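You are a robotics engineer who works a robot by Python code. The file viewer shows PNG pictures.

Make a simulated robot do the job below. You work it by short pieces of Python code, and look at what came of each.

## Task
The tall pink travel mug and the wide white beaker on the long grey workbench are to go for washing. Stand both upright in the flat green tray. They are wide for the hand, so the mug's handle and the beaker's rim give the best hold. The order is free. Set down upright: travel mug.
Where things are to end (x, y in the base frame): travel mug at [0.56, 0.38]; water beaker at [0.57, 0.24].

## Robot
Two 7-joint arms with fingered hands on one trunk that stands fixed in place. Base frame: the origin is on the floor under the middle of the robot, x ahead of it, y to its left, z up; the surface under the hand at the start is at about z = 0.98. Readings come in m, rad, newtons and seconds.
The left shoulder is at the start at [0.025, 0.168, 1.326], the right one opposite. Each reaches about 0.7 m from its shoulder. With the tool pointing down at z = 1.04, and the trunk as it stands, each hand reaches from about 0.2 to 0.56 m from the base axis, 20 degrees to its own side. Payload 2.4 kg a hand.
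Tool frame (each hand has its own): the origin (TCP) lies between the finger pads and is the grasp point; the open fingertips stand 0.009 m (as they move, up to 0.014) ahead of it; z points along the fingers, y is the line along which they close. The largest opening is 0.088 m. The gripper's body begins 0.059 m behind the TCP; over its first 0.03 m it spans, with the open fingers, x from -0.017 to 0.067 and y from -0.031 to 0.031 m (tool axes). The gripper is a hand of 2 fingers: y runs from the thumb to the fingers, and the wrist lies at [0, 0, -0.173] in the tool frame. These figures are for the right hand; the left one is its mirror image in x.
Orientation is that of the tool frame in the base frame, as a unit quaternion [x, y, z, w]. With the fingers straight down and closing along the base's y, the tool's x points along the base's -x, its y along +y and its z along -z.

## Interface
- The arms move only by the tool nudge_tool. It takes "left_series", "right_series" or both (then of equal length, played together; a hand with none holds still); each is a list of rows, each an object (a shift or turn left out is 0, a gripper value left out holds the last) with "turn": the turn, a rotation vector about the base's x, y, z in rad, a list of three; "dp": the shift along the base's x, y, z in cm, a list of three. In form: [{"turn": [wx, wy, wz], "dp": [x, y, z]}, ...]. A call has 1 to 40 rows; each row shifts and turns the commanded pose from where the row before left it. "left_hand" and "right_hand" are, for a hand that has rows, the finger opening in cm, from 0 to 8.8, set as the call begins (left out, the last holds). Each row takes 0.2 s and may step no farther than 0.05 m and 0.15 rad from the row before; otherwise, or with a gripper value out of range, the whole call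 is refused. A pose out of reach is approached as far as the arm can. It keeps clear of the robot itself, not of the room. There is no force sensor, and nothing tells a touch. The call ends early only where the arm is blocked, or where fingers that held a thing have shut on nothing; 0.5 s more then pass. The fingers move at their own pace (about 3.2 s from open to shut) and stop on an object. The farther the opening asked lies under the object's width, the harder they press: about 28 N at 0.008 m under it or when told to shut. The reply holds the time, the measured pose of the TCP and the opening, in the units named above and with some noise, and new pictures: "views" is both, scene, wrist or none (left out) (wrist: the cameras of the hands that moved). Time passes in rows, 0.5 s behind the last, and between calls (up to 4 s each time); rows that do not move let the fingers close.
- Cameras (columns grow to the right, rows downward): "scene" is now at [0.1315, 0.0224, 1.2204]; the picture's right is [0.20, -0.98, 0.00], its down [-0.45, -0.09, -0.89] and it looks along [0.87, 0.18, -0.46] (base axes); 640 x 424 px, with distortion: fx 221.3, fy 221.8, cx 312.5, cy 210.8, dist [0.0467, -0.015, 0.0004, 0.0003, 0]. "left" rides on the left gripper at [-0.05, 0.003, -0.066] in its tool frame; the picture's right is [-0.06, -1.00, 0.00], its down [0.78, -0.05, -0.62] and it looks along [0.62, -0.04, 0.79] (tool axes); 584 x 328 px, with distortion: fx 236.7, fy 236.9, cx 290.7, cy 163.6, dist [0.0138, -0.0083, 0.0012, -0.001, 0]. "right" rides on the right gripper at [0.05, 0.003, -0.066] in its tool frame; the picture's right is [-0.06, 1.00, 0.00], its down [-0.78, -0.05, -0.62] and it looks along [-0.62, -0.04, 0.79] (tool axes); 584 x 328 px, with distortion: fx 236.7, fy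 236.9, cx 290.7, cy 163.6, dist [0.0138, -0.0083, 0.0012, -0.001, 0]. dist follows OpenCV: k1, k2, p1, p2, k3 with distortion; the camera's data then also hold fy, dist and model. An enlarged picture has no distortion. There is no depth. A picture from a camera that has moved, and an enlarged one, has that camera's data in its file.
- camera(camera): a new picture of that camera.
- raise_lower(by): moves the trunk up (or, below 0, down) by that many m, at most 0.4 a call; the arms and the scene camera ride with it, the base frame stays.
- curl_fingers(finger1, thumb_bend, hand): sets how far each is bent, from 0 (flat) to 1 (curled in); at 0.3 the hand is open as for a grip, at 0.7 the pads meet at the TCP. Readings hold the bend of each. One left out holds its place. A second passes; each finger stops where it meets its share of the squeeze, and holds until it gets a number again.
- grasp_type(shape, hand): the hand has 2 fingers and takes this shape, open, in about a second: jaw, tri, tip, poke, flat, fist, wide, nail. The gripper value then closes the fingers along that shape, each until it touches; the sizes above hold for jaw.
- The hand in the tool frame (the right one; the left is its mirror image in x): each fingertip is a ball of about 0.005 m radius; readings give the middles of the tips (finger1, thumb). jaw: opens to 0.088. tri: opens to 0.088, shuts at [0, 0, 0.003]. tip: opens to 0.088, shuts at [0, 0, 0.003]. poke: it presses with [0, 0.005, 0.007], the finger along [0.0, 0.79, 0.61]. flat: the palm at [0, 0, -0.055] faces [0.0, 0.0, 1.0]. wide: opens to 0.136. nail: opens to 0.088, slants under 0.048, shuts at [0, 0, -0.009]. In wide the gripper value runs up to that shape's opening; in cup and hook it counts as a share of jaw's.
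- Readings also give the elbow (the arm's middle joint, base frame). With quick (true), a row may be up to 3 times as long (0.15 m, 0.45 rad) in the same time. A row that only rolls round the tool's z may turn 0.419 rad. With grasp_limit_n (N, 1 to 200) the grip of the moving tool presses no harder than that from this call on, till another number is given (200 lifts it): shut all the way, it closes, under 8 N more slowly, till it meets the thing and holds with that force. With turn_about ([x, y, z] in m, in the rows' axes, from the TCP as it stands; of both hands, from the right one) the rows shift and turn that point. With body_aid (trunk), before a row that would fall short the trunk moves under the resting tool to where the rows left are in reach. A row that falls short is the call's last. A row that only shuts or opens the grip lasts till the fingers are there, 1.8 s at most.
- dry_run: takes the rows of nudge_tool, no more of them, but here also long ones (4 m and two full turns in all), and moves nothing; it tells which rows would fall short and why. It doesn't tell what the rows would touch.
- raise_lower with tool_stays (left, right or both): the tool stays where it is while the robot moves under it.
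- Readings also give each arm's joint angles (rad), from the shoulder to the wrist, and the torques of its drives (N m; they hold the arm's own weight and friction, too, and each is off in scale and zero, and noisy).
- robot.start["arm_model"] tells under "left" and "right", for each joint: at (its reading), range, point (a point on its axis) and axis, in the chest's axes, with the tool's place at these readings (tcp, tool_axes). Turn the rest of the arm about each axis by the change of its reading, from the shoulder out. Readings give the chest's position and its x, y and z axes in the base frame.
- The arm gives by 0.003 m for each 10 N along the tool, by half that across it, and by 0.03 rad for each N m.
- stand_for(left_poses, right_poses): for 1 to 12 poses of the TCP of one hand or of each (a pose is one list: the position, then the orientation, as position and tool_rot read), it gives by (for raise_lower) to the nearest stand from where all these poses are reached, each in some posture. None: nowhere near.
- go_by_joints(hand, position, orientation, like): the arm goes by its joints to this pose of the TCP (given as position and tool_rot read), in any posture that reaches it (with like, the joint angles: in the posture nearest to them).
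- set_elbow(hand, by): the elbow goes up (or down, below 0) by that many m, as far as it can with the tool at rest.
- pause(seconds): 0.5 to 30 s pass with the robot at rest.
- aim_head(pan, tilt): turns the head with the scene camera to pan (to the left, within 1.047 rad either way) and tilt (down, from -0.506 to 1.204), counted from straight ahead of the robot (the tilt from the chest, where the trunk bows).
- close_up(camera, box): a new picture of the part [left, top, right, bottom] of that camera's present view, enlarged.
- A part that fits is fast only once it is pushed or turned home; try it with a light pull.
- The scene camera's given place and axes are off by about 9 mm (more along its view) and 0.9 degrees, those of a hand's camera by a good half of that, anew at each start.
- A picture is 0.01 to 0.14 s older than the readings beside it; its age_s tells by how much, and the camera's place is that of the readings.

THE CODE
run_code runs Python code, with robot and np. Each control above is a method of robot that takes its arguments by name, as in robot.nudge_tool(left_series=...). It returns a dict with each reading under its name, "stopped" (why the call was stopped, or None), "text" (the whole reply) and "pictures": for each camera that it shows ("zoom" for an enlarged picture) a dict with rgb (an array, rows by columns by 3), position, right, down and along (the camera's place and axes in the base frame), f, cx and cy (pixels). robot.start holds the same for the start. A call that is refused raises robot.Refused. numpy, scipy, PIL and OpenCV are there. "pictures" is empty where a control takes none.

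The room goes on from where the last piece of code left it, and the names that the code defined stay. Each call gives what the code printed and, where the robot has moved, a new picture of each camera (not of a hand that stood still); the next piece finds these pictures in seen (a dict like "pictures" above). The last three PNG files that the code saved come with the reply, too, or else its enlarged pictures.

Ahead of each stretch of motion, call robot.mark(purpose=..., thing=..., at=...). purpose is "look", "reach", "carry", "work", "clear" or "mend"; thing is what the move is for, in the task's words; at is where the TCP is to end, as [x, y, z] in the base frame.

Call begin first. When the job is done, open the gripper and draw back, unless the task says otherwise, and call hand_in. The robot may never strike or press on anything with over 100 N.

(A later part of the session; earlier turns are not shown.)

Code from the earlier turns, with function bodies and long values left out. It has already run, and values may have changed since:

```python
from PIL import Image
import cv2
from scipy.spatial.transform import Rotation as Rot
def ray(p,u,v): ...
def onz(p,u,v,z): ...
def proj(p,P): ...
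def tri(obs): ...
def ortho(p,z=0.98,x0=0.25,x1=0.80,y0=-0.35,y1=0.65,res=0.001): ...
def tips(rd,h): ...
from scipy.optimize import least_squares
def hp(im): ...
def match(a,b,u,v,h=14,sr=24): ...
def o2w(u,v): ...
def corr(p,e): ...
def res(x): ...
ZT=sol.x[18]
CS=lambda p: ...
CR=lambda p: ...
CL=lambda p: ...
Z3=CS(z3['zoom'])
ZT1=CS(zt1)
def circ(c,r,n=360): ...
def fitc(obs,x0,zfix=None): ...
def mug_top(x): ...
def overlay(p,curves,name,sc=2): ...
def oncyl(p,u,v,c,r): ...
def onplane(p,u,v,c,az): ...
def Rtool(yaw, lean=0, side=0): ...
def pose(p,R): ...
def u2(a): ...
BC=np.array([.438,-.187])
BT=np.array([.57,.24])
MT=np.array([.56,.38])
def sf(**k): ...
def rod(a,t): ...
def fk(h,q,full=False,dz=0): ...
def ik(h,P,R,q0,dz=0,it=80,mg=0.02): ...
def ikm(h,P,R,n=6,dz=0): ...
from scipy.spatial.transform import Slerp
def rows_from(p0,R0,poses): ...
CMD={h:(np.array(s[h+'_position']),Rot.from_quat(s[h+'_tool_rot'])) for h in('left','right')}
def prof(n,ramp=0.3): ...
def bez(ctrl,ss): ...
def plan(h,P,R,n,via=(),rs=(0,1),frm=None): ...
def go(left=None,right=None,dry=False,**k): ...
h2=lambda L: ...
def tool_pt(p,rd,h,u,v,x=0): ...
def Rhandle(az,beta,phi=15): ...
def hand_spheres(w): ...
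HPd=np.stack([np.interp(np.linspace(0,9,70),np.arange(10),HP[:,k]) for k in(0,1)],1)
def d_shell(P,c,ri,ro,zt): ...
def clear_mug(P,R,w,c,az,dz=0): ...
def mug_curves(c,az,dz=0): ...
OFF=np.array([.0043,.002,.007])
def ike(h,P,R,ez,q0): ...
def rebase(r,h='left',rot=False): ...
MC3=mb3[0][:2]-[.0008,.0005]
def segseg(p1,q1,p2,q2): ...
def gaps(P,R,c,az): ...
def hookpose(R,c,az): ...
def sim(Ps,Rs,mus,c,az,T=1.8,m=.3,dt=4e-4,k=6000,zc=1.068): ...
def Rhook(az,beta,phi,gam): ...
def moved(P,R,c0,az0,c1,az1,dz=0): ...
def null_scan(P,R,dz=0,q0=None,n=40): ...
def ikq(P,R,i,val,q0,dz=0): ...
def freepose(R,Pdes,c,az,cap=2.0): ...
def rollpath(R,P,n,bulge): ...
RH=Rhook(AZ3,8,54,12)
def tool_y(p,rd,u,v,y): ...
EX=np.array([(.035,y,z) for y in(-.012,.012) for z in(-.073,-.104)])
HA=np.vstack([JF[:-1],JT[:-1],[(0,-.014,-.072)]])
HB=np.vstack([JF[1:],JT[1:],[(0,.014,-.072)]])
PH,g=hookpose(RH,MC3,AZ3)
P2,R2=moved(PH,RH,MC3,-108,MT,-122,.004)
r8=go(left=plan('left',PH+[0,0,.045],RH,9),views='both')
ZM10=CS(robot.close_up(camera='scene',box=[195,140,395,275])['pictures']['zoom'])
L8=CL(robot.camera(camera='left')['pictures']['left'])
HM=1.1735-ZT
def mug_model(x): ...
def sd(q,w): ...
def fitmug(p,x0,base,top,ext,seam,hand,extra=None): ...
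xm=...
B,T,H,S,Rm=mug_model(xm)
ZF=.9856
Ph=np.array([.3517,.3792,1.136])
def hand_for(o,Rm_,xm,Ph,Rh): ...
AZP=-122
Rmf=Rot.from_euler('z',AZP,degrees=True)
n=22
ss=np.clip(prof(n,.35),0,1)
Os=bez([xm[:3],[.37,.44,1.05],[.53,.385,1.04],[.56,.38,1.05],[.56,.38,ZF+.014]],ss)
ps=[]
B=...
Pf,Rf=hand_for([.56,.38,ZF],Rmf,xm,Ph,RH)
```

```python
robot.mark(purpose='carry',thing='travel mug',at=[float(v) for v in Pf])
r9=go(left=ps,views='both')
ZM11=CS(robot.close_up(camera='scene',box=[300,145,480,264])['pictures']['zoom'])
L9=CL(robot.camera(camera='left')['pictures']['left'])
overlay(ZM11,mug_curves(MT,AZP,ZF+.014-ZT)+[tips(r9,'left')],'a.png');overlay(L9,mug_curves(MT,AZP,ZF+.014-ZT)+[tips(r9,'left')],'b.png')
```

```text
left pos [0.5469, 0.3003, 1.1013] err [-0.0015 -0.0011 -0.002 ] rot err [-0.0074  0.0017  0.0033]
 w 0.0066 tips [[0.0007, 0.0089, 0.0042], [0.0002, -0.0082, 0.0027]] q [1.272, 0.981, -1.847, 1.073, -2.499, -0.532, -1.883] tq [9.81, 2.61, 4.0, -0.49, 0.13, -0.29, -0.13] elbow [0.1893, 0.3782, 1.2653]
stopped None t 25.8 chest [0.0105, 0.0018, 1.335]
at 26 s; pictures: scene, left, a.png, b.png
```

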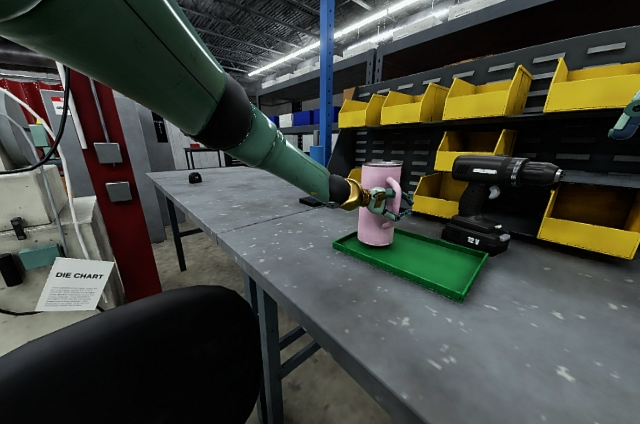

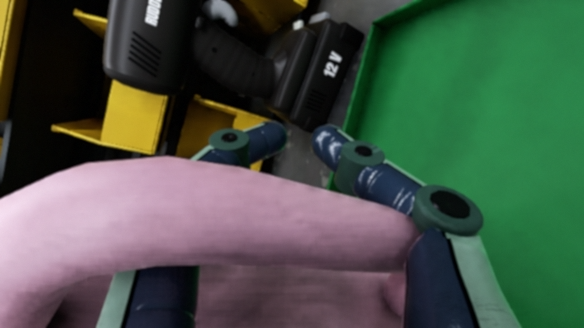

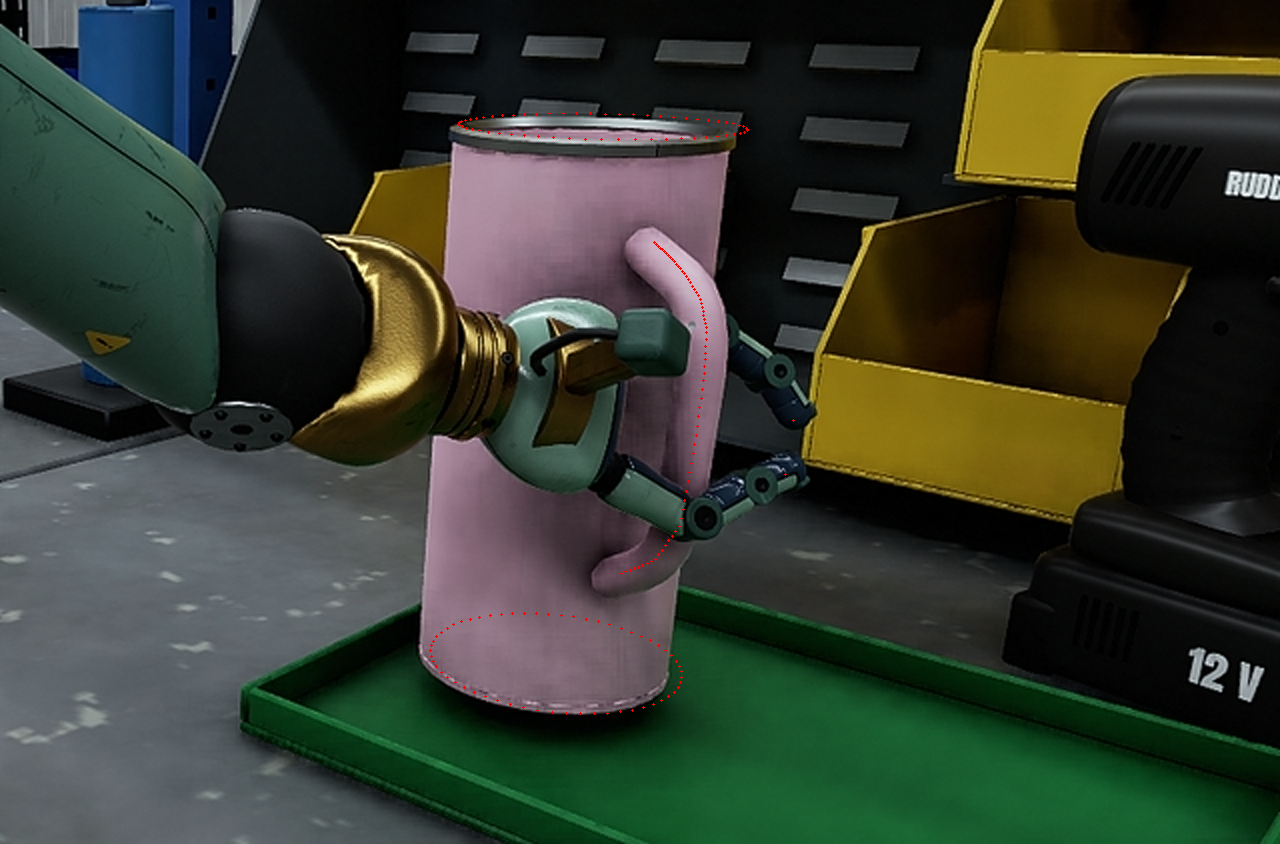

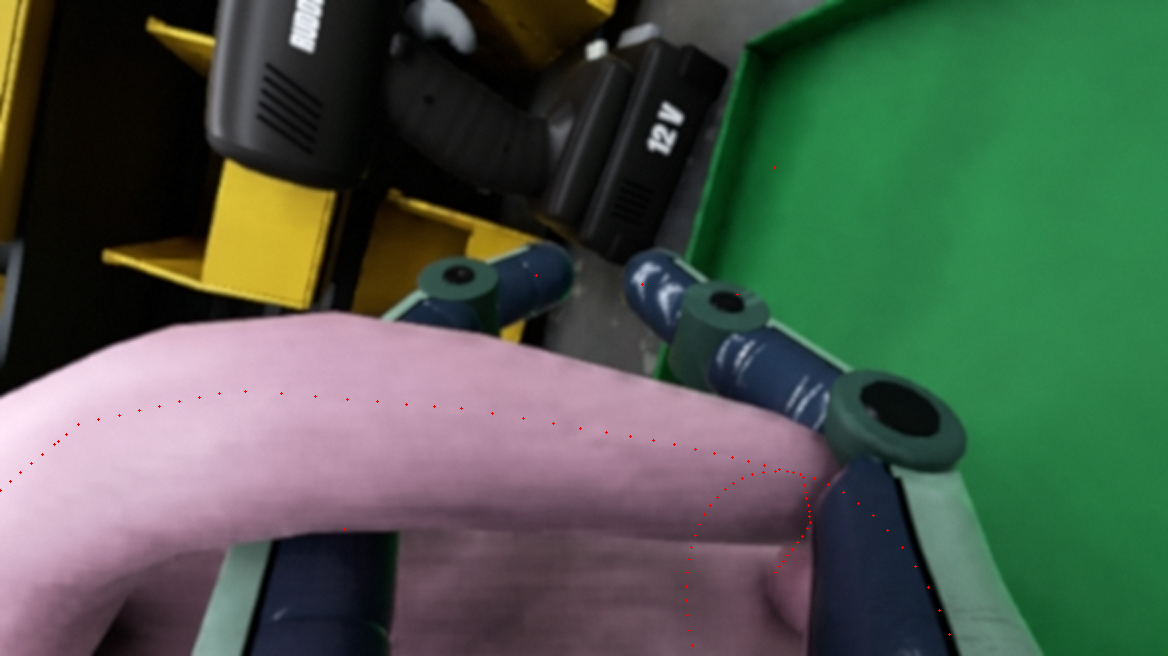

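```python
xm2=fitmug(ZM11,[.56,.38,1.,0,0,np.radians(-122)],[(423,660),(460,690),(520,709),(580,714),(630,707),(662,692)],[(500,118),(580,116),(660,119),(710,125),(560,141),(620,143)],(449,738,420,668),(657,150),[(706,320),(698,420)])
Ph2=np.array([.5476,.3008,1.1022]);Rh2=CMD['left'][1];CMD['left']=(Ph2,Rh2)
AZF=np.degrees(xm2[5])
Pd,Rd=hand_for([.56,.38,ZF],Rot.from_euler('z',xm2[5]),xm2,Ph2,Rh2);print(Pd-Ph2,np.degrees((Rd*Rh2.inv()).as_rotvec()))
print([1e3*g for g in gaps(Pd,Rd,MT,AZF)])
```

```text
base [0.5548 0.3812 0.9988] tilt xy/az deg [   0.1848    0.1175 -119.8475] lowest 0.9986364538251113 res [ 0.4  0.1  0.4  0.3  0.1  0.1  0.3  0.2  0.4  0.1  0.3  0.   1.2  0.5
 -0.6 -0.3 -0.2  0.9  1.5 -0.2]
[ 0.005  -0.0009 -0.013 ] [-0.1848 -0.1175  0.    ]
[array([ -0.3769,   3.4335,  17.954 ,  -9.0427, -10.6721,   4.2641,
        12.1308]), array([10.6395, 11.759 , 20.9375, 30.893 , 29.4142, 30.2151, 12.3406])]
at 26 s; pictures: none, as the robot has not moved
```

```python
AZF=-120.5
Pd=Ph2+[.004,-.0017,-.0135];fax=np.r_[u2(AZF+90),0]
HK=np.array([0,.0275,-.036])
def unroll(P,R,deg,d):
    Q=Rot.from_rotvec(-np.radians(deg)*fax)*R;return P+R.apply(HK)-Q.apply(HK)+np.array(d),Q
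print(Rh2.apply([0,1,0]),unroll(Pd,Rh2,8,[0,0,0])[1].apply([0,1,0]))
ps=[(Ph2+(Pd-Ph2)*[a,a,b],Rh2) for a,b in((.25,.1),(.6,.3),(.9,.55),(1,.75),(1,.9),(1,1))]
ps+=[unroll(Pd,Rh2,2.5,[0,0,-.0015]),unroll(Pd,Rh2,6,np.r_[-.0005*u2(AZF),-.003]),unroll(Pd,Rh2,9,np.r_[-.001*u2(AZF),-.0045])]
go(left=ps,dry=True)
robot.mark(purpose='carry',thing='travel mug',at=[float(v) for v in ps[-1][0]])
r10=go(left=ps,views='both')
ZM12=CS(robot.close_up(camera='scene',box=[300,145,480,264])['pictures']['zoom'])
L10=CL(robot.camera(camera='left')['pictures']['left'])
overlay(ZM12,mug_curves(MT,AZF,ZF-ZT)+[tips(r10,'left')],'a.png');overlay(L10,mug_curves(MT,AZF,ZF-ZT)+[tips(r10,'left')],'b.png')
```

```text
[0.3956 0.2186 0.892 ] [0.4567 0.3223 0.8292]
left_series max step 0.361811069482397 0.06108652381980151
every row is in reach
left fingertips at the last pose, as now bent (base frame): [[0.558, 0.296, 1.094], [0.549, 0.291, 1.079]]
left pos [0.552, 0.2949, 1.0872] err [ 0.0025 -0.0007  0.0008] rot err [-0.0031  0.0005  0.0023]
 w 0.0075 tips [[0.0007, 0.0089, 0.0042], [0.0003, -0.0098, 0.003]] q [1.25, 0.916, -1.885, 0.969, -2.482, -0.621, -1.728] tq [8.59, 2.33, 2.74, -0.13, 0.13, -0.14, 0.0] elbow [0.1944, 0.3657, 1.2547]
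stopped None t 28.7 chest [0.0103, 0.0015, 1.335]
at 29 s; pictures: scene, left, a.png, b.png
```

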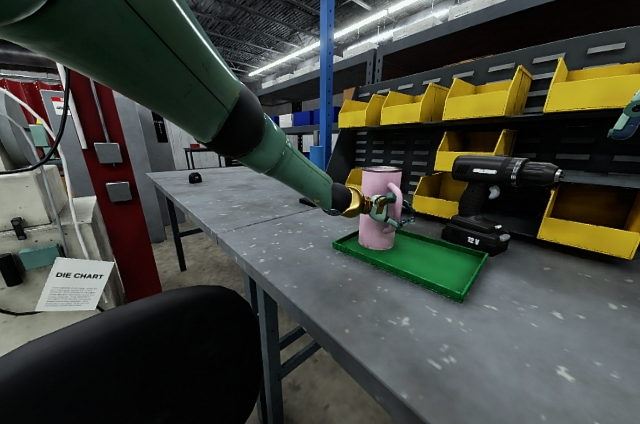

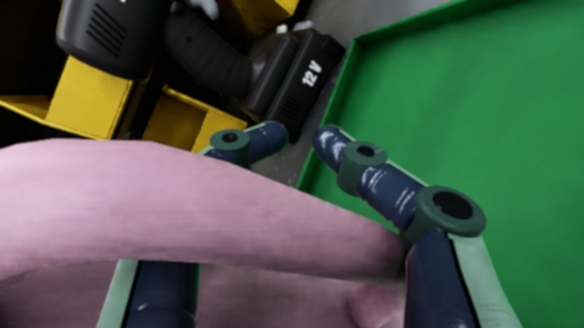

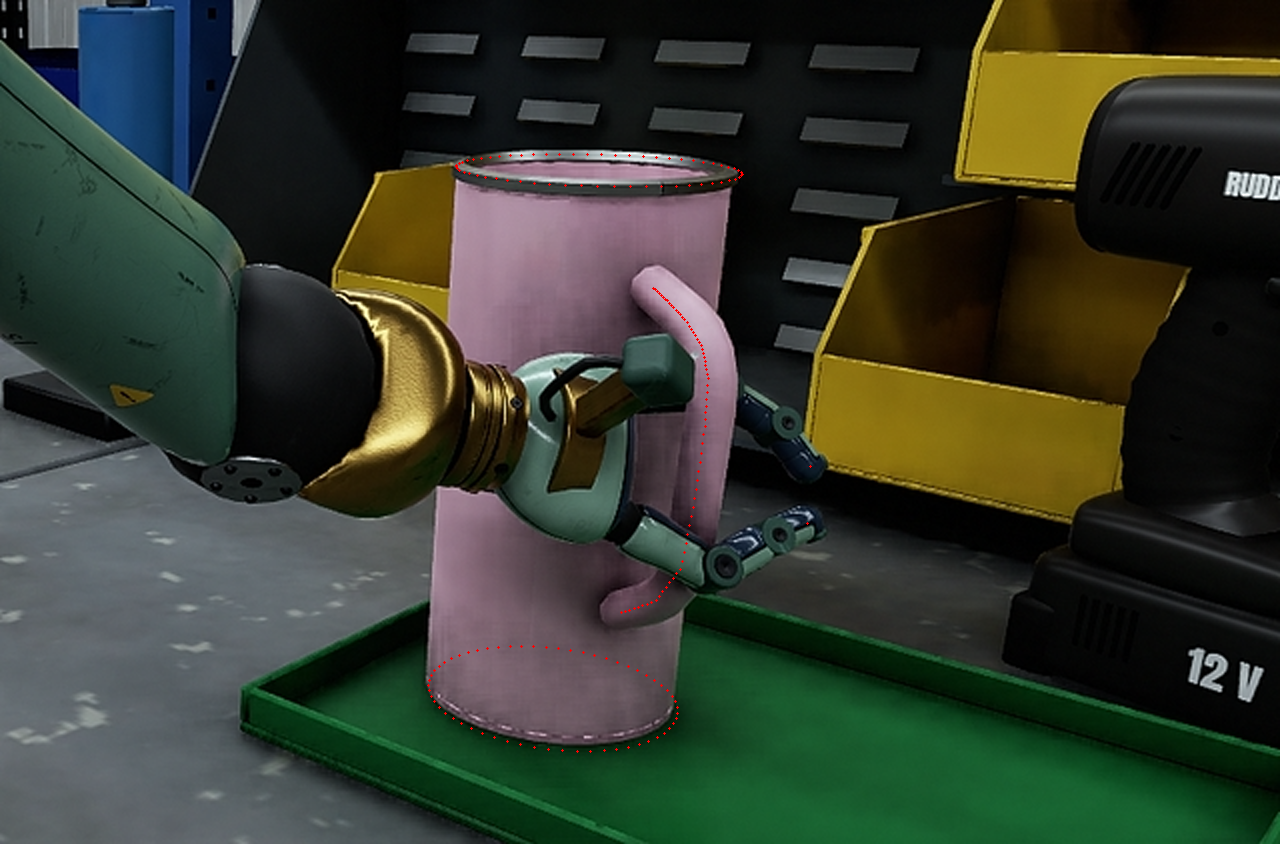

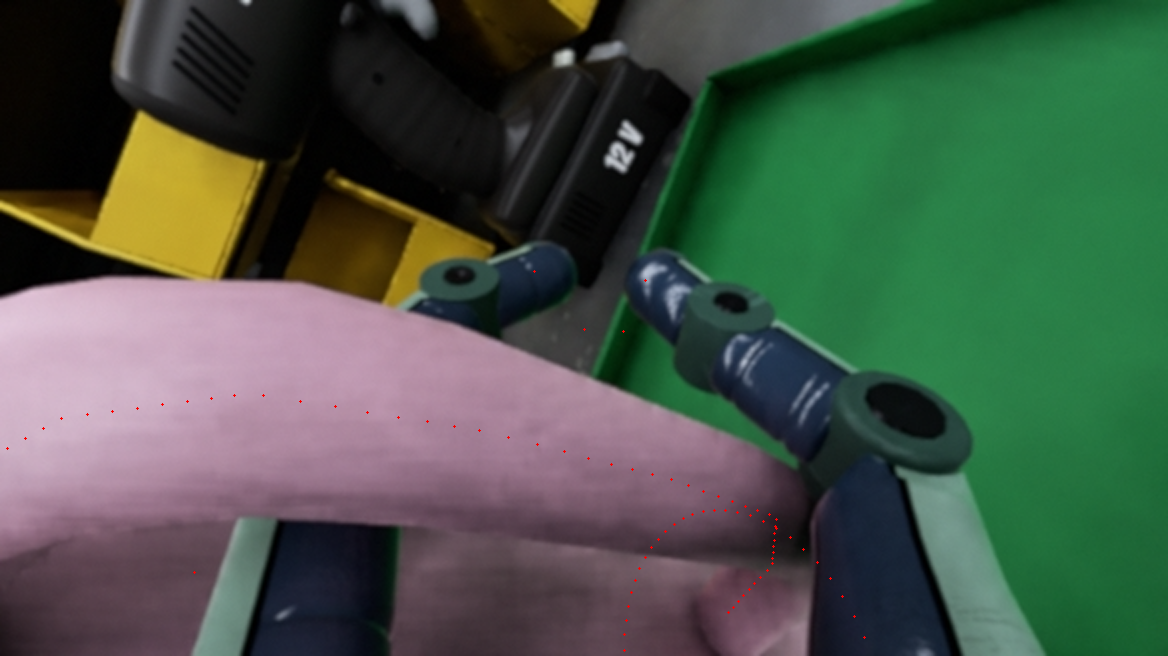

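```python
xm3=fitmug(ZM12,[.56,.38,.986,0,0,np.radians(-120)],[(430,692),(470,722),(530,740),(590,745),(640,737),(670,721)],[(500,153),(580,150),(660,153),(715,161),(560,185),(620,187)],(453,743,427,676),(661,190),[(716,370),(707,470)])
MC4=np.array([.5595,.380]);AZ4=-119.
def set_w(w):
    global HA,HB
    ws=[.007,.025,.0335,.088]
    f=lambda v:np.interp(w,ws,v)
    JF=np.array([(0,.02,-.064),(0,f([.0275,.0313,.0336,.0366]),-.033),(0,f([.019,.0262,.030,.0447]),-.0125),(0,w/2+.0055,.004)])
    JT=np.array([(0,-.02,-.064),(0,-f([.026,.0327,.0344,.0378]),-.033),(0,-f([.0135,.0225,.0254,.047]),-.0135),(0,-w/2-.0055,.003)])
    HA=np.vstack([JF[:-1],JT[:-1],[(0,-.014,-.072)]]);HB=np.vstack([JF[1:],JT[1:],[(0,.014,-.072)]])
Pc=np.array([.5512,.2952,1.087]);Rc=CMD['left'][1];CMD['left']=(Pc,Rc)
rad=np.r_[u2(AZ4),0];fax=np.r_[u2(AZ4+90),0]
for w in(.007,.06):
    set_w(w);W=Pc+Rc.apply(HB[:6])-np.r_[MC4,0];print(w,np.c_[W@rad,W@fax,W[:,2]])
Pe,Re=unroll(Pc,Rc,6,-.075*fax+[0,0,-.008]+.0*rad)
ps=plan('left',Pe,Re,13,via=[Pc+[0,0,-.012]-.002*rad,Pc+[0,0,-.012]-.01*fax],rs=(0,.3))
dzm=np.array([0,0,ZF+.001-ZT])
for i,(P,R) in enumerate(ps):
    w=min(.065,.007+.0275*.2*(i+1));set_w(w);g,b=gaps(P-dzm,R,MC4,AZ4);print(round(w,3),P,(g*1e3).round(1),round(b.min()*1e3,1),round(1e3*d_shell(P+R.apply(EX),MC4,0,.045,1.18).min()))
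go(left=ps,dry=True)
```

```text
base [0.5585 0.3795 0.9868] tilt xy/az deg [   0.2523   -0.6766 -119.0953] lowest 0.9862371922003568 res [ 0.6  0.3  0.3  0.1  0.2  0.3  0.2  0.   0.3  0.2  0.5  0.6  1.4  1.
 -0.3 -1.2  0.4  0.1  2.1  0.8]
0.007 [[ 0.0612  0.0086  1.1173]
 [ 0.0673  0.0264  1.1055]
 [ 0.0739  0.0399  1.0934]
 [ 0.0889 -0.0044  1.0734]
 [ 0.084   0.0175  1.0791]
 [ 0.0831  0.0346  1.0789]]
0.06 [[ 0.0573  0.0104  1.1235]
 [ 0.0579  0.0308  1.1204]
 [ 0.0602  0.0464  1.1152]
 [ 0.0941 -0.0069  1.0652]
 [ 0.0956  0.012   1.0607]
 [ 0.0968  0.0281  1.0572]]
0.013 [0.5513 0.2954 1.0854] [ 5.9  9.1 18.3 -1.1 -2.7  5.7 12.5] 9.3 6
0.018 [0.5502 0.2966 1.0813] [ 7.8 10.6 18.5  1.2 -1.4  4.7 14.2] 7.6 6
0.024 [0.5452 0.2993 1.0781] [ 9.7 10.5 15.4  6.8 -0.3  1.7 19.6] 5.7 10
0.029 [0.5382 0.3027 1.0771] [12.  10.  12.1 14.   0.8  1.6 27. ] 4.5 17
0.035 [0.531  0.3061 1.0771] [15.2  9.4  9.8 21.4  5.1  4.  34.4] 4.9 24
0.04 [0.5239 0.3095 1.0774] [19.1  9.   7.6 28.5 11.7  7.  41.8] 7.5 31
0.046 [0.5168 0.3129 1.0779] [24.3 11.2  6.1 35.9 19.3 11.3 49.3] 8.5 38
0.051 [0.5096 0.3163 1.0785] [30.2 15.2  6.5 43.4 27.3 17.7 56.9] 9.6 45
0.057 [0.5025 0.3198 1.0791] [36.6 20.5  9.5 51.  35.5 25.1 64.6] 11.4 53
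0.062 [0.4955 0.3232 1.0798] [43.3 26.4 14.3 58.6 43.7 32.9 72.2] 11.7 60
0.065 [0.4895 0.3261 1.0804] [49.2 31.7 18.8 65.1 50.4 39.3 78.7] 13.1 66
0.065 [0.4855 0.3281 1.0808] [53.3 35.4 22.  69.4 54.5 42.9 83.1] 15.0 71
0.065 [0.4841 0.3288 1.081 ] [54.7 36.8 23.2 71.  55.9 44.2 84.6] 15.8 72
left_series max step 0.792818900132268 0.033776783662564785
every row is in reach
left fingertips at the last pose, as now bent (base frame): [[0.491, 0.33, 1.087], [0.481, 0.323, 1.073]]
at 29 s; pictures: scene
```

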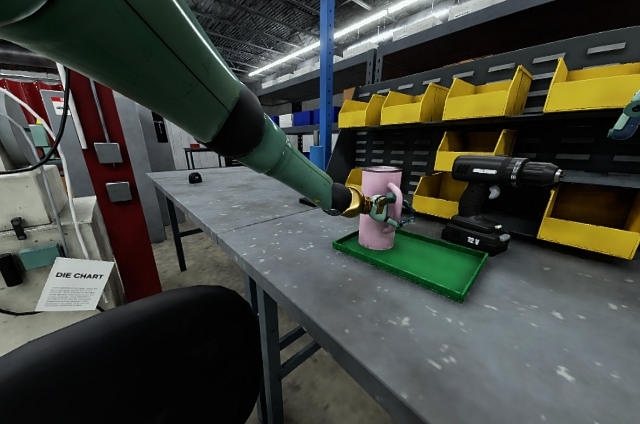

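```python
P1,R1=unroll(Pc,Rc,6,np.array([0,0,-.010])+.002*rad)
ps=plan('left',P1,R1,4)+plan('left',P1-.075*fax+.003*rad,R1,10,frm=(P1,R1))
for i,(P,R) in enumerate(ps):
    w=min(.06,.007+.0275*.2*(i+1));set_w(w);g,b=gaps(P-dzm,R,MC4,AZ4);print(round(w,3),P,(g*1e3).min().round(1),round(b.min()*1e3,1))
robot.mark(purpose='clear',thing='travel mug',at=[float(v) for v in ps[-1][0]])
r11=go(left=ps,left_hand=6.0,views='both')
ZM13=CS(robot.close_up(camera='scene',box=[300,145,480,264])['pictures']['zoom'])
overlay(ZM13,mug_curves(MT,AZ4,ZF+.001-ZT)+[tips(r11,'left')],'a.png')
```

```text
0.013 [0.5507 0.2943 1.0855] -1.3 10.1
0.018 [0.55   0.2929 1.083 ] 2.3 10.2
0.024 [0.5492 0.2916 1.0805] 5.1 10.2
0.029 [0.5487 0.2907 1.079 ] 5.2 9.9
0.035 [0.5465 0.2918 1.079 ] 6.0 8.9
0.04 [0.5405 0.2948 1.079 ] 6.8 8.5
0.046 [0.5322 0.299  1.079 ] 6.5 9.3
0.051 [0.5237 0.3033 1.079 ] 5.6 11.4
0.057 [0.5152 0.3076 1.079 ] 4.8 11.8
0.06 [0.5067 0.3119 1.079 ] 4.0 13.4
0.06 [0.4981 0.3161 1.079 ] 6.6 16.0
0.06 [0.4899 0.3203 1.079 ] 12.5 18.4
0.06 [0.4839 0.3233 1.079 ] 17.9 20.9
0.06 [0.4817 0.3244 1.079 ] 20.0 21.9
left pos [0.4818, 0.3257, 1.0803] err [0.0001 0.0013 0.0013] rot err [-0.0043 -0.0017  0.0032]
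 w 0.0605 tips [[-0.0004, 0.0349, 0.0032], [-0.0001, -0.0361, 0.0031]] q [1.192, 1.162, -1.876, 1.232, -2.45, -0.667, -1.761] tq [5.83, 2.65, 3.02, -0.57, 0.13, -0.18, 0.07] elbow [0.145, 0.4056, 1.2662]
stopped None t 31.7 chest [0.0085, 0.0027, 1.3359]
at 32 s; pictures: scene, left, a.png
```

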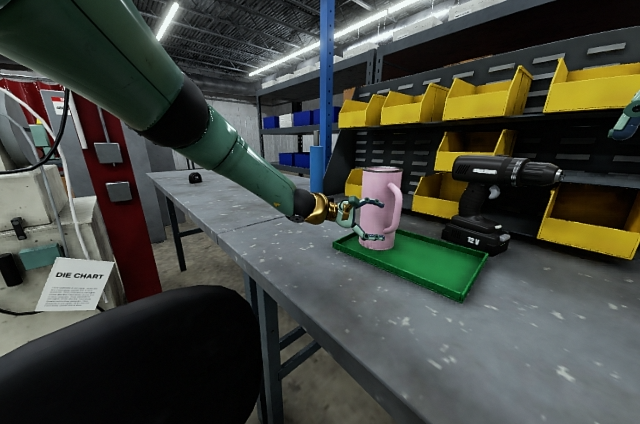

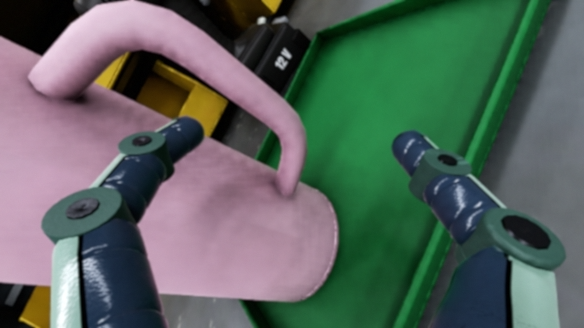

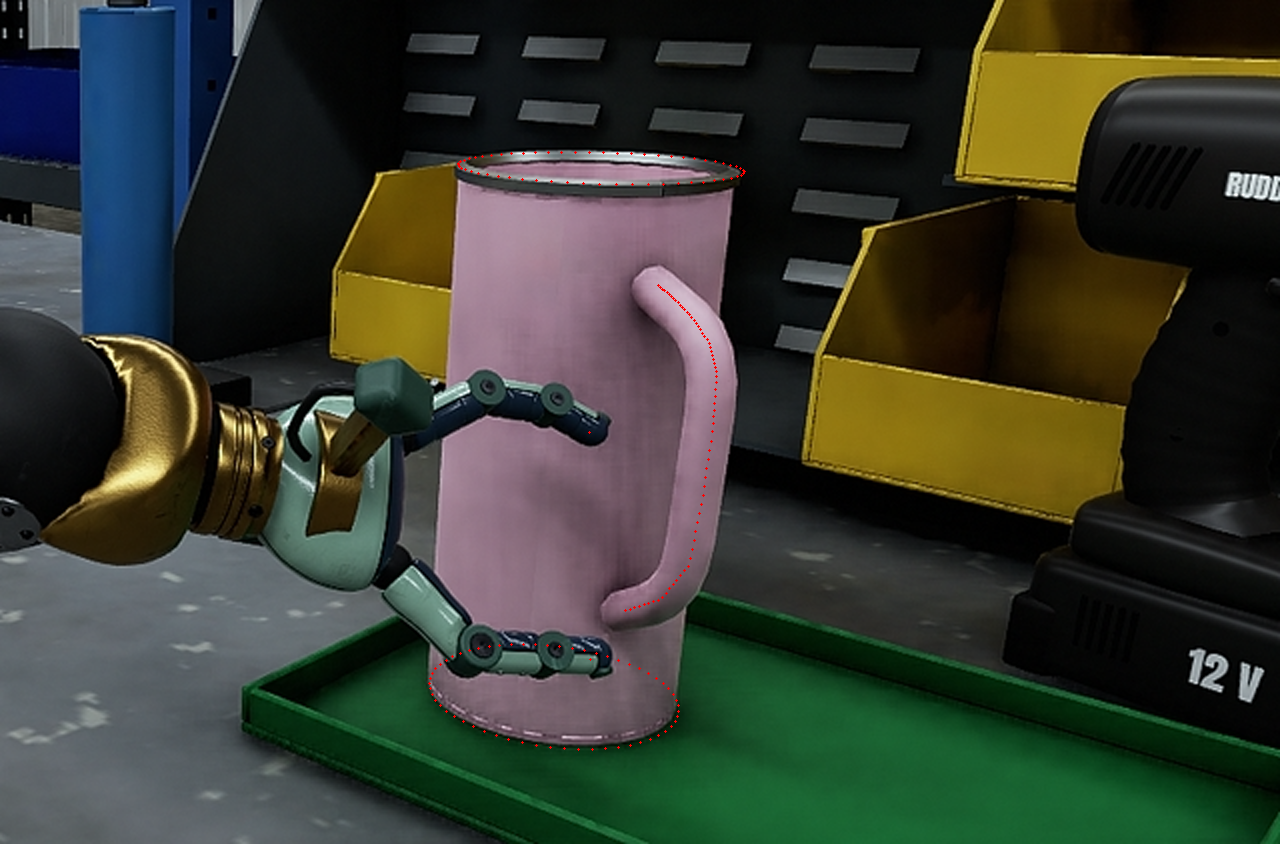

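```python
robot.mark(purpose='look',thing='water beaker',at=[float(v) for v in CMD['left'][0]])
r12=robot.aim_head(pan=-0.1,tilt=0.35)
S2=CS(r12['pictures']['scene'])
def bk_curves(c,dz=0): return [circ([*c,ZT+dz],.052,60),circ([*c,1.141+dz],.0582,80)]
ZB=CS(robot.close_up(camera='scene',box=[330,150,570,350])['pictures']['zoom'])
R1_=CR(robot.camera(camera='right')['pictures']['right'])
overlay(ZB,bk_curves(BC),'a.png');overlay(R1_,bk_curves(BC),'b.png')
print(r12['text'])
```

```text
time: 33.3
left_position: [0.4817, 0.3234, 1.0804]
left_tool_rot: [0.535, 0.569, 0.087, 0.618]
left_gripper_width: 0.0605
left_shape: jaw
left_bend: [0.43, 0.42]
left_fingertips: [[-0.0004, 0.0349, 0.0032], [-0.0001, -0.0361, 0.0031]]
left_joint angles: [1.192, 1.157, -1.876, 1.227, -2.45, -0.668, -1.759]
left_joint torques: [6.22, 2.95, 2.85, -0.45, 0.16, -0.13, 0.06]
left_elbow: [0.1433, 0.4043, 1.268]
right_position: [0.3574, 0.0244, 1.2462]
right_tool_rot: [-0.001, 1.0, -0.002, 0.0]
right_gripper_width: 0.0882
right_shape: jaw
right_bend: [0.3, 0.3]
right_fingertips: [[0.0003, 0.0493, 0.0041], [0.0002, -0.0495, 0.0026]]
right_joint angles: [1.484, 0.211, -1.129, 1.681, 1.508, -1.997, -0.14]
right_joint torques: [11.1, -0.35, 2.92, 0.86, -0.05, 0.1, 0.03]
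right_elbow: [0.2932, -0.1998, 1.3099]
trunk travel left (down, up): [-0.555, 0.295]
chest position: [0.0087, 0.0026, 1.3359]
chest axes: [[0.9998, 0.0, -0.0213], [0.0, 1.0, -0.0016], [0.0213, 0.0016, 0.9998]]
head pan, tilt: [-0.098, 0.353]
at 33 s; pictures: scene, a.png, b.png
```

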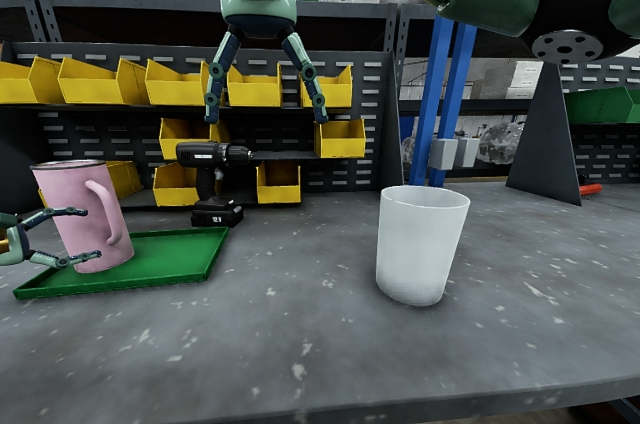

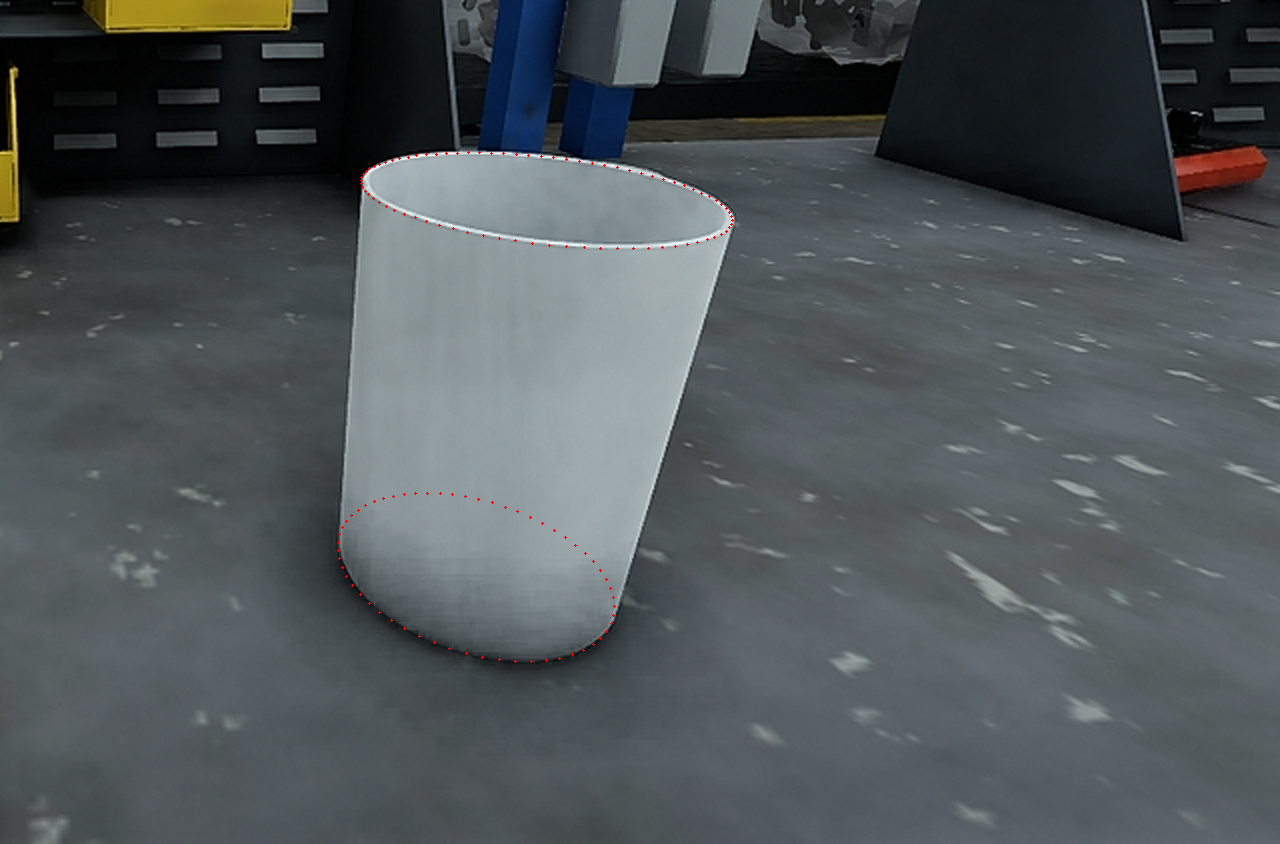

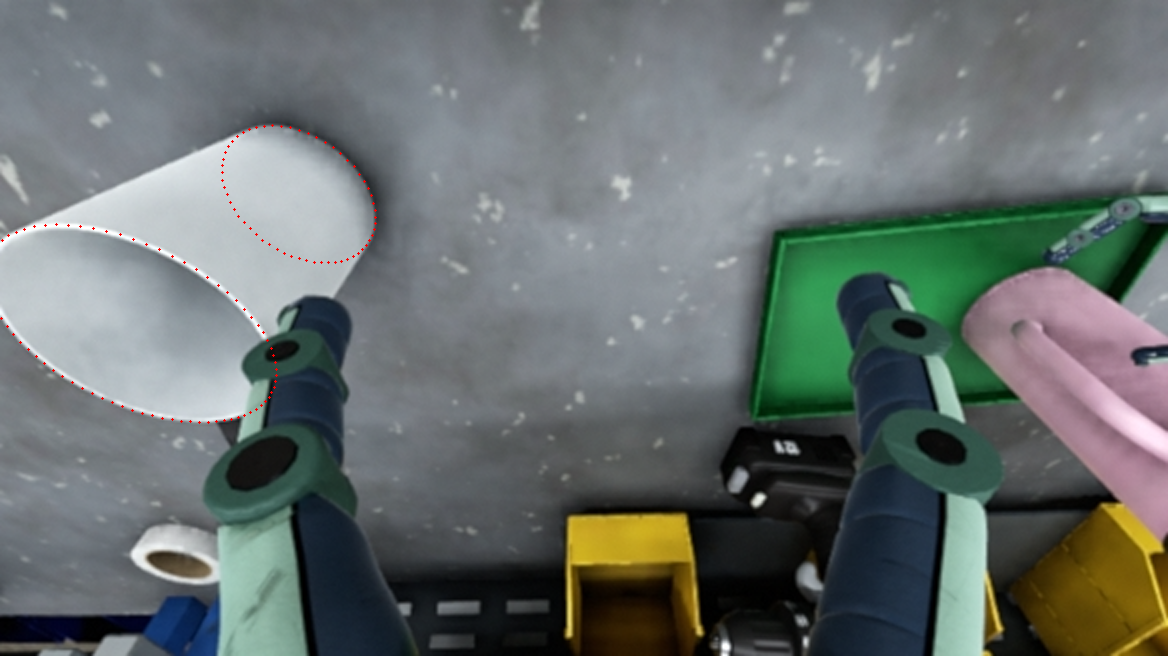

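```python
A1=157;A2=187;SIDE=17;RW=.056;ZG=1.117
Rb=Rtool(A1+90,0,SIDE);Gb=np.r_[BC+RW*u2(A1),ZG]
Rbp=Rtool(A2+90,0,SIDE);Pbp=np.r_[BT+RW*u2(A2),ZG+.004]
preb=Gb+[0,0,.06]+np.r_[.003*u2(A1),0]
print(Rb.as_matrix().T,Gb,Pbp)
CMD['left']=(np.array([.4817,.3245,1.080]),CMD['left'][1]);rebase(r12,'right',True)
p0=CMD['left'][0]
N=20
psl=plan('left',preb,Rb,N,via=[p0+[-.07,.0,.06],np.array([.42,.1,1.22]),preb+[0,.03,.05]],rs=(0.02,.85))
PR=np.array([.29,-.37,1.26]);RR=Rtool(-40,12)
psr=plan('right',PR,RR,14,via=[np.array([.37,-.18,1.26])]);psr+=[psr[-1]]*(N-14)
def track(h,ps,q):
    prev=CMD[h];out=[]
    for P,R in ps:
        sl=Slerp([0,1],Rot.concatenate([prev[1],R]))
        for t in(.25,.5,.75,1): q,e=ik(h,prev[0]*(1-t)+P*t-OFF,sl(t),q,it=5)
        prev=(P,R);out.append((q,e))
    return out
tl=track('left',psl,np.array(r12['left_joint angles']));tr=track('right',psr,np.array(r12['right_joint angles']))
def chain(h,q):
    p,T,pts,_=fk(h,q,True);return np.array([pts[1],pts[3],pts[5],p])
for (P,R),(q,e),(q2,e2) in zip(psl,tl,tr):
    a=chain('left',q);b=chain('right',q2);u,v=segseg(a[:-1,None],a[1:,None],b[None,:-1],b[None,1:])
    print(P.round(3),q.round(2),round(e,3),q2.round(2),round(e2,3),'arms',np.linalg.norm(u-v,axis=-1).min().round(3),[float(x) for x in clear_mug(P,R,.05,MC4,AZ4,.004)])
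go(left=psl,right=psr,dry=True)
ex=[(Gb,Rb),(Gb+[0,0,.05],Rb),(Pbp+[0,0,.05],Rbp),(Pbp,Rbp)]
go(left=psl+ex,right=psr+[psr[-1]]*4,dry=True)
```

```text
[[ 0.3907  0.9205  0.    ]
 [ 0.8803 -0.3737  0.2924]
 [ 0.2691 -0.1142 -0.9563]] [ 0.3865 -0.1651  1.117 ] [0.5144 0.2332 1.121 ]
[0.478 0.324 1.083] [ 1.2   1.18 -1.88  1.25 -2.46 -0.66 -1.75] 0.0 [ 1.5   0.24 -1.15  1.69  1.52 -1.99 -0.14] 0.0 arms 0.336 [25.4, 22.4]
[0.469 0.321 1.092] [ 1.24  1.23 -1.89  1.35 -2.49 -0.61 -1.75] 0.0 [ 1.5   0.3  -1.14  1.74  1.54 -1.99 -0.12] 0.0 arms 0.336 [34.9, 27.1]
[0.457 0.311 1.106] [ 1.32  1.31 -1.92  1.5  -2.57 -0.49 -1.71] 0.0 [ 1.51  0.41 -1.14  1.81  1.56 -1.99 -0.1 ] 0.0 arms 0.336 [49.9, 33.1]
[0.446 0.291 1.122] [ 1.46  1.37 -1.99  1.67 -2.73 -0.33 -1.59] 0.0 [ 1.51  0.53 -1.13  1.89  1.58 -1.99 -0.08] 0.0 arms 0.336 [69.4, 46.1]
[0.437 0.264 1.137] [ 1.83  1.37 -2.32  1.82 -2.84 -0.18 -1.45] 0.0 [ 1.51  0.66 -1.11  1.95  1.59 -1.99 -0.08] 0.0 arms 0.336 [93.5, 68.9]
[0.43  0.233 1.151] [ 2.08  1.3  -2.55  1.96 -2.84 -0.03 -1.4 ] 0.01 [ 1.5   0.78 -1.09  2.01  1.6  -1.99 -0.09] 0.0 arms 0.336 [121.7, 98.0]
[0.424 0.201 1.163] [ 2.15  1.24 -2.52  2.06 -2.04  0.17 -2.14] 0.0 [ 1.48  0.91 -1.07  2.05  1.6  -1.99 -0.12] 0.0 arms 0.336 [140.4, 129.4]
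[0.419 0.168 1.173] [ 2.11  1.17 -2.4   2.13 -2.11  0.34 -2.  ] 0.0 [ 1.47  1.04 -1.04  2.08  1.6  -1.98 -0.15] 0.0 arms 0.336 [160.4, 155.0]
[0.415 0.134 1.182] [ 2.12  1.04 -2.34  2.17 -2.11  0.47 -1.9 ] 0.0 [ 1.45  1.17 -1.02  2.1   1.59 -1.96 -0.2 ] 0.0 arms 0.336 [184.9, 176.2]
[0.411 0.1   1.189] [ 2.14  0.89 -2.29  2.17 -2.04  0.57 -1.83] 0.0 [ 1.43  1.3  -1.    2.11  1.58 -1.93 -0.26] 0.0 arms 0.336 [212.8, 201.7]
[0.407 0.066 1.195] [ 2.15  0.73 -2.25  2.14 -1.93  0.65 -1.8 ] 0.0 [ 1.41  1.42 -0.99  2.11  1.58 -1.89 -0.32] 0.0 arms 0.336 [243.4, 230.3]
[0.404 0.032 1.2  ] [ 2.17  0.56 -2.2   2.08 -1.79  0.71 -1.82] 0.0 [ 1.4   1.52 -0.99  2.1   1.57 -1.85 -0.37] 0.0 arms 0.336 [275.9, 261.2]
[ 0.4   -0.003  1.204] [ 2.16  0.41 -2.15  1.98 -1.64  0.78 -1.87] 0.0 [ 1.39  1.59 -1.    2.08  1.57 -1.82 -0.41] 0.0 arms 0.336 [310.0, 293.9]
[ 0.397 -0.038  1.205] [ 2.14  0.26 -2.09  1.86 -1.5   0.86 -1.93] 0.0 [ 1.39  1.61 -1.    2.08  1.57 -1.81 -0.42] 0.0 arms 0.336 [345.2, 327.8]
[ 0.393 -0.072  1.205] [ 2.11  0.11 -2.04  1.71 -1.38  0.96 -2.01] 0.0 [ 1.39  1.61 -1.    2.08  1.57 -1.81 -0.42] 0.0 arms 0.314 [380.8, 362.0]
[ 0.389 -0.104  1.202] [ 2.08 -0.01 -2.01  1.58 -1.32  1.02 -2.05] 0.0 [ 1.39  1.61 -1.    2.08  1.57 -1.81 -0.42] 0.0 arms 0.279 [411.7, 391.4]
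[ 0.387 -0.131  1.197] [ 2.05 -0.11 -2.    1.48 -1.31  1.03 -2.04] 0.0 [ 1.39  1.61 -1.    2.08  1.57 -1.81 -0.42] 0.0 arms 0.253 [435.1, 413.0]
[ 0.385 -0.151  1.189] [ 2.03 -0.18 -2.    1.41 -1.31  1.04 -2.03] 0.0 [ 1.39  1.61 -1.    2.08  1.57 -1.81 -0.42] 0.0 arms 0.234 [451.4, 427.7]
[ 0.384 -0.161  1.181] [ 2.   -0.22 -2.01  1.36 -1.31  1.04 -2.03] 0.0 [ 1.39  1.61 -1.    2.08  1.57 -1.81 -0.42] 0.0 arms 0.224 [459.3, 434.4]
[ 0.384 -0.164  1.177] [ 1.99 -0.23 -2.01  1.35 -1.32  1.03 -2.03] 0.0 [ 1.39  1.61 -1.    2.08  1.57 -1.81 -0.42] 0.0 arms 0.222 [461.0, 435.5]
left_series max step 3.4945775063740987 0.08916135383305818
right_series max step 3.6807097250456002 0.06642640214867283
left hand would fall short: row 6, 7, 8, 9 (row 6: joint 3, 5 at its end (1 is at the shoulder); short by 0.012 m and 0.035 rad; the last pose is in reach with the trunk moved by 0.1 m; with body_aid the robot looks for a place from which the rows are in reach)
left fingertips at the last pose, as now bent (base frame): [[0.415, -0.177, 1.184], [0.352, -0.151, 1.163]]
right fingertips at the last pose, as now bent (base frame): [[0.32, -0.335, 1.255], [0.256, -0.411, 1.256]]
left_series max step 41.836542059204746 0.5235987755982994
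right_series max step 3.6807097250456002 0.06642640214867283
left hand would fall short: row 6, 7, 8, 9, 10 (row 6: joint 3, 5 at its end (1 is at the shoulder); short by 0.012 m and 0.035 rad; another posture of the arm reaches the last pose; with body_aid the robot looks for a place from which the rows are in reach)
left fingertips at the last pose, as now bent (base frame): [[0.548, 0.237, 1.128], [0.481, 0.229, 1.107]]
right fingertips at the last pose, as now bent (base frame): [[0.32, -0.335, 1.255], [0.256, -0.411, 1.256]]
at 33 s; pictures: scene
```

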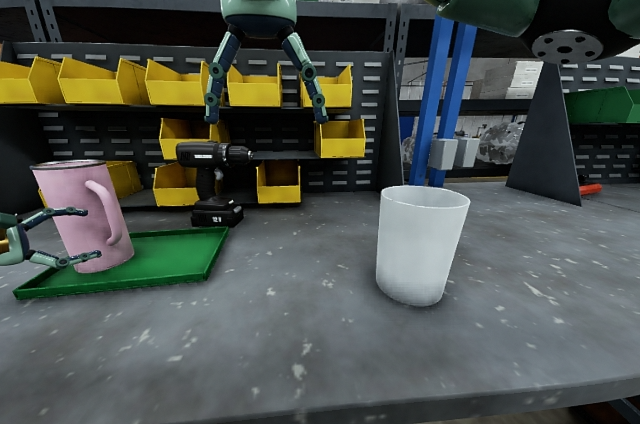

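```python
def plan_b(bulge):
    ps=plan('left',preb,Rb,N,via=[p0+[-.07,.0,.06],np.array([.44,.1,1.22]),preb+[0,.03,.05]],rs=(0.02,.85))
    ss=np.clip((np.clip(prof(N),0,1)-.02)/.83,0,1)
    return [(P,Rot.from_rotvec(np.radians(bulge)*4*t*(1-t))*R) for (P,R),t in zip(ps,ss)]
for b in([4,0,0],[8,0,0],[12,0,0],[-4,0,0],[-8,0,0],[-12,0,0],[-16,0,0]):
    ps=plan_b(np.array(b,float));tl=track('left',ps,np.array(r12['left_joint angles']));Q=np.array([q for q,e in tl])
    print(b,'min',Q.min(0).round(2),'max',Q.max(0).round(2),'step',np.abs(np.diff(Q,axis=0)).max().round(2),max(e for q,e in tl).round(4))
    print('   ',robot.dry_run(left_series=rows_from(*CMD['left'],ps+ex),right_series=rows_from(*CMD['right'],psr+[psr[-1]]*4))['text'].split('\n')[0])
```

```text
[4, 0, 0] min [ 1.2  -0.23 -2.55  1.25 -2.84 -0.66 -2.1 ] max [ 2.17  1.37 -1.88  2.15 -1.31  1.04 -1.45] step 0.65 0.0066
    left hand would fall short: row 6, 7, 8, 9, 10 (row 6: joint 3, 5 at its end (1 is at the shoulder); short by 0.019 m and 0.052 rad; another posture of the arm reaches the last pose; with body_aid the robot looks for a place from which the rows are in reach)
[8, 0, 0] min [ 1.2  -0.23 -2.55  1.25 -2.84 -0.66 -2.12] max [ 2.18  1.37 -1.88  2.15 -1.32  1.05 -1.47] step 0.69 0.0035
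    left hand would fall short: row 6, 7, 8, 9, 10 (row 6: joint 3, 5 at its end (1 is at the shoulder); short by 0.028 m and 0.087 rad; another posture of the arm reaches the last pose; with body_aid the robot looks for a place from which the rows are in reach)
[12, 0, 0] min [ 1.2  -0.22 -2.55  1.25 -2.84 -0.66 -2.19] max [ 2.18  1.37 -1.88  2.15 -1.33  1.06 -1.48] step 0.74 0.0002
    left hand would fall short: row 6, 7, 8, 9, 10 (row 6: joint 3, 5 at its end (1 is at the shoulder); short by 0.035 m and 0.122 rad; another posture of the arm reaches the last pose; with body_aid the robot looks for a place from which the rows are in reach)
[-4, 0, 0] min [ 1.2  -0.25 -2.55  1.25 -2.84 -0.66 -2.07] max [ 2.21  1.37 -1.88  2.14 -1.25  1.   -1.35] step 0.54 0.004
    left hand would fall short: row 7, 8, 9, 10 (row 7: joint 3, 5 at its end (1 is at the shoulder); short by 0.03 m and 0.07 rad; another posture of the arm reaches the last pose; with body_aid the robot looks for a place from which the rows are in reach)
[-8, 0, 0] min [ 1.2  -0.27 -2.55  1.25 -2.84 -0.66 -2.1 ] max [ 2.27  1.38 -1.88  2.13 -1.18  0.94 -1.26] step 0.64 0.0039
    left hand would fall short: row 7, 8, 9 (row 7: joint 3, 5 at its end (1 is at the shoulder); short by 0.011 m and 0.035 rad; another posture of the arm reaches the last pose; with body_aid the robot looks for a place from which the rows are in reach)
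[-12, 0, 0] min [ 1.2  -0.32 -2.55  1.25 -2.84 -0.66 -2.15] max [ 2.39  1.38 -1.88  2.13 -1.05  0.87 -1.26] step 0.42 0.0023
    left hand would fall short: row 8, 9 (row 8: joint 3, 5 at its end (1 is at the shoulder); short by 0.02 m and 0.052 rad; another posture of the arm reaches the last pose; with body_aid the robot looks for a place from which the rows are in reach)
[-16, 0, 0] min [ 1.2  -0.32 -2.55  1.25 -2.84 -0.66 -2.15] max [ 2.4   1.37 -1.88  2.12 -1.04  0.86 -1.18] step 0.5 0.0004
    every row is in reach
at 33 s; pictures: scene
```

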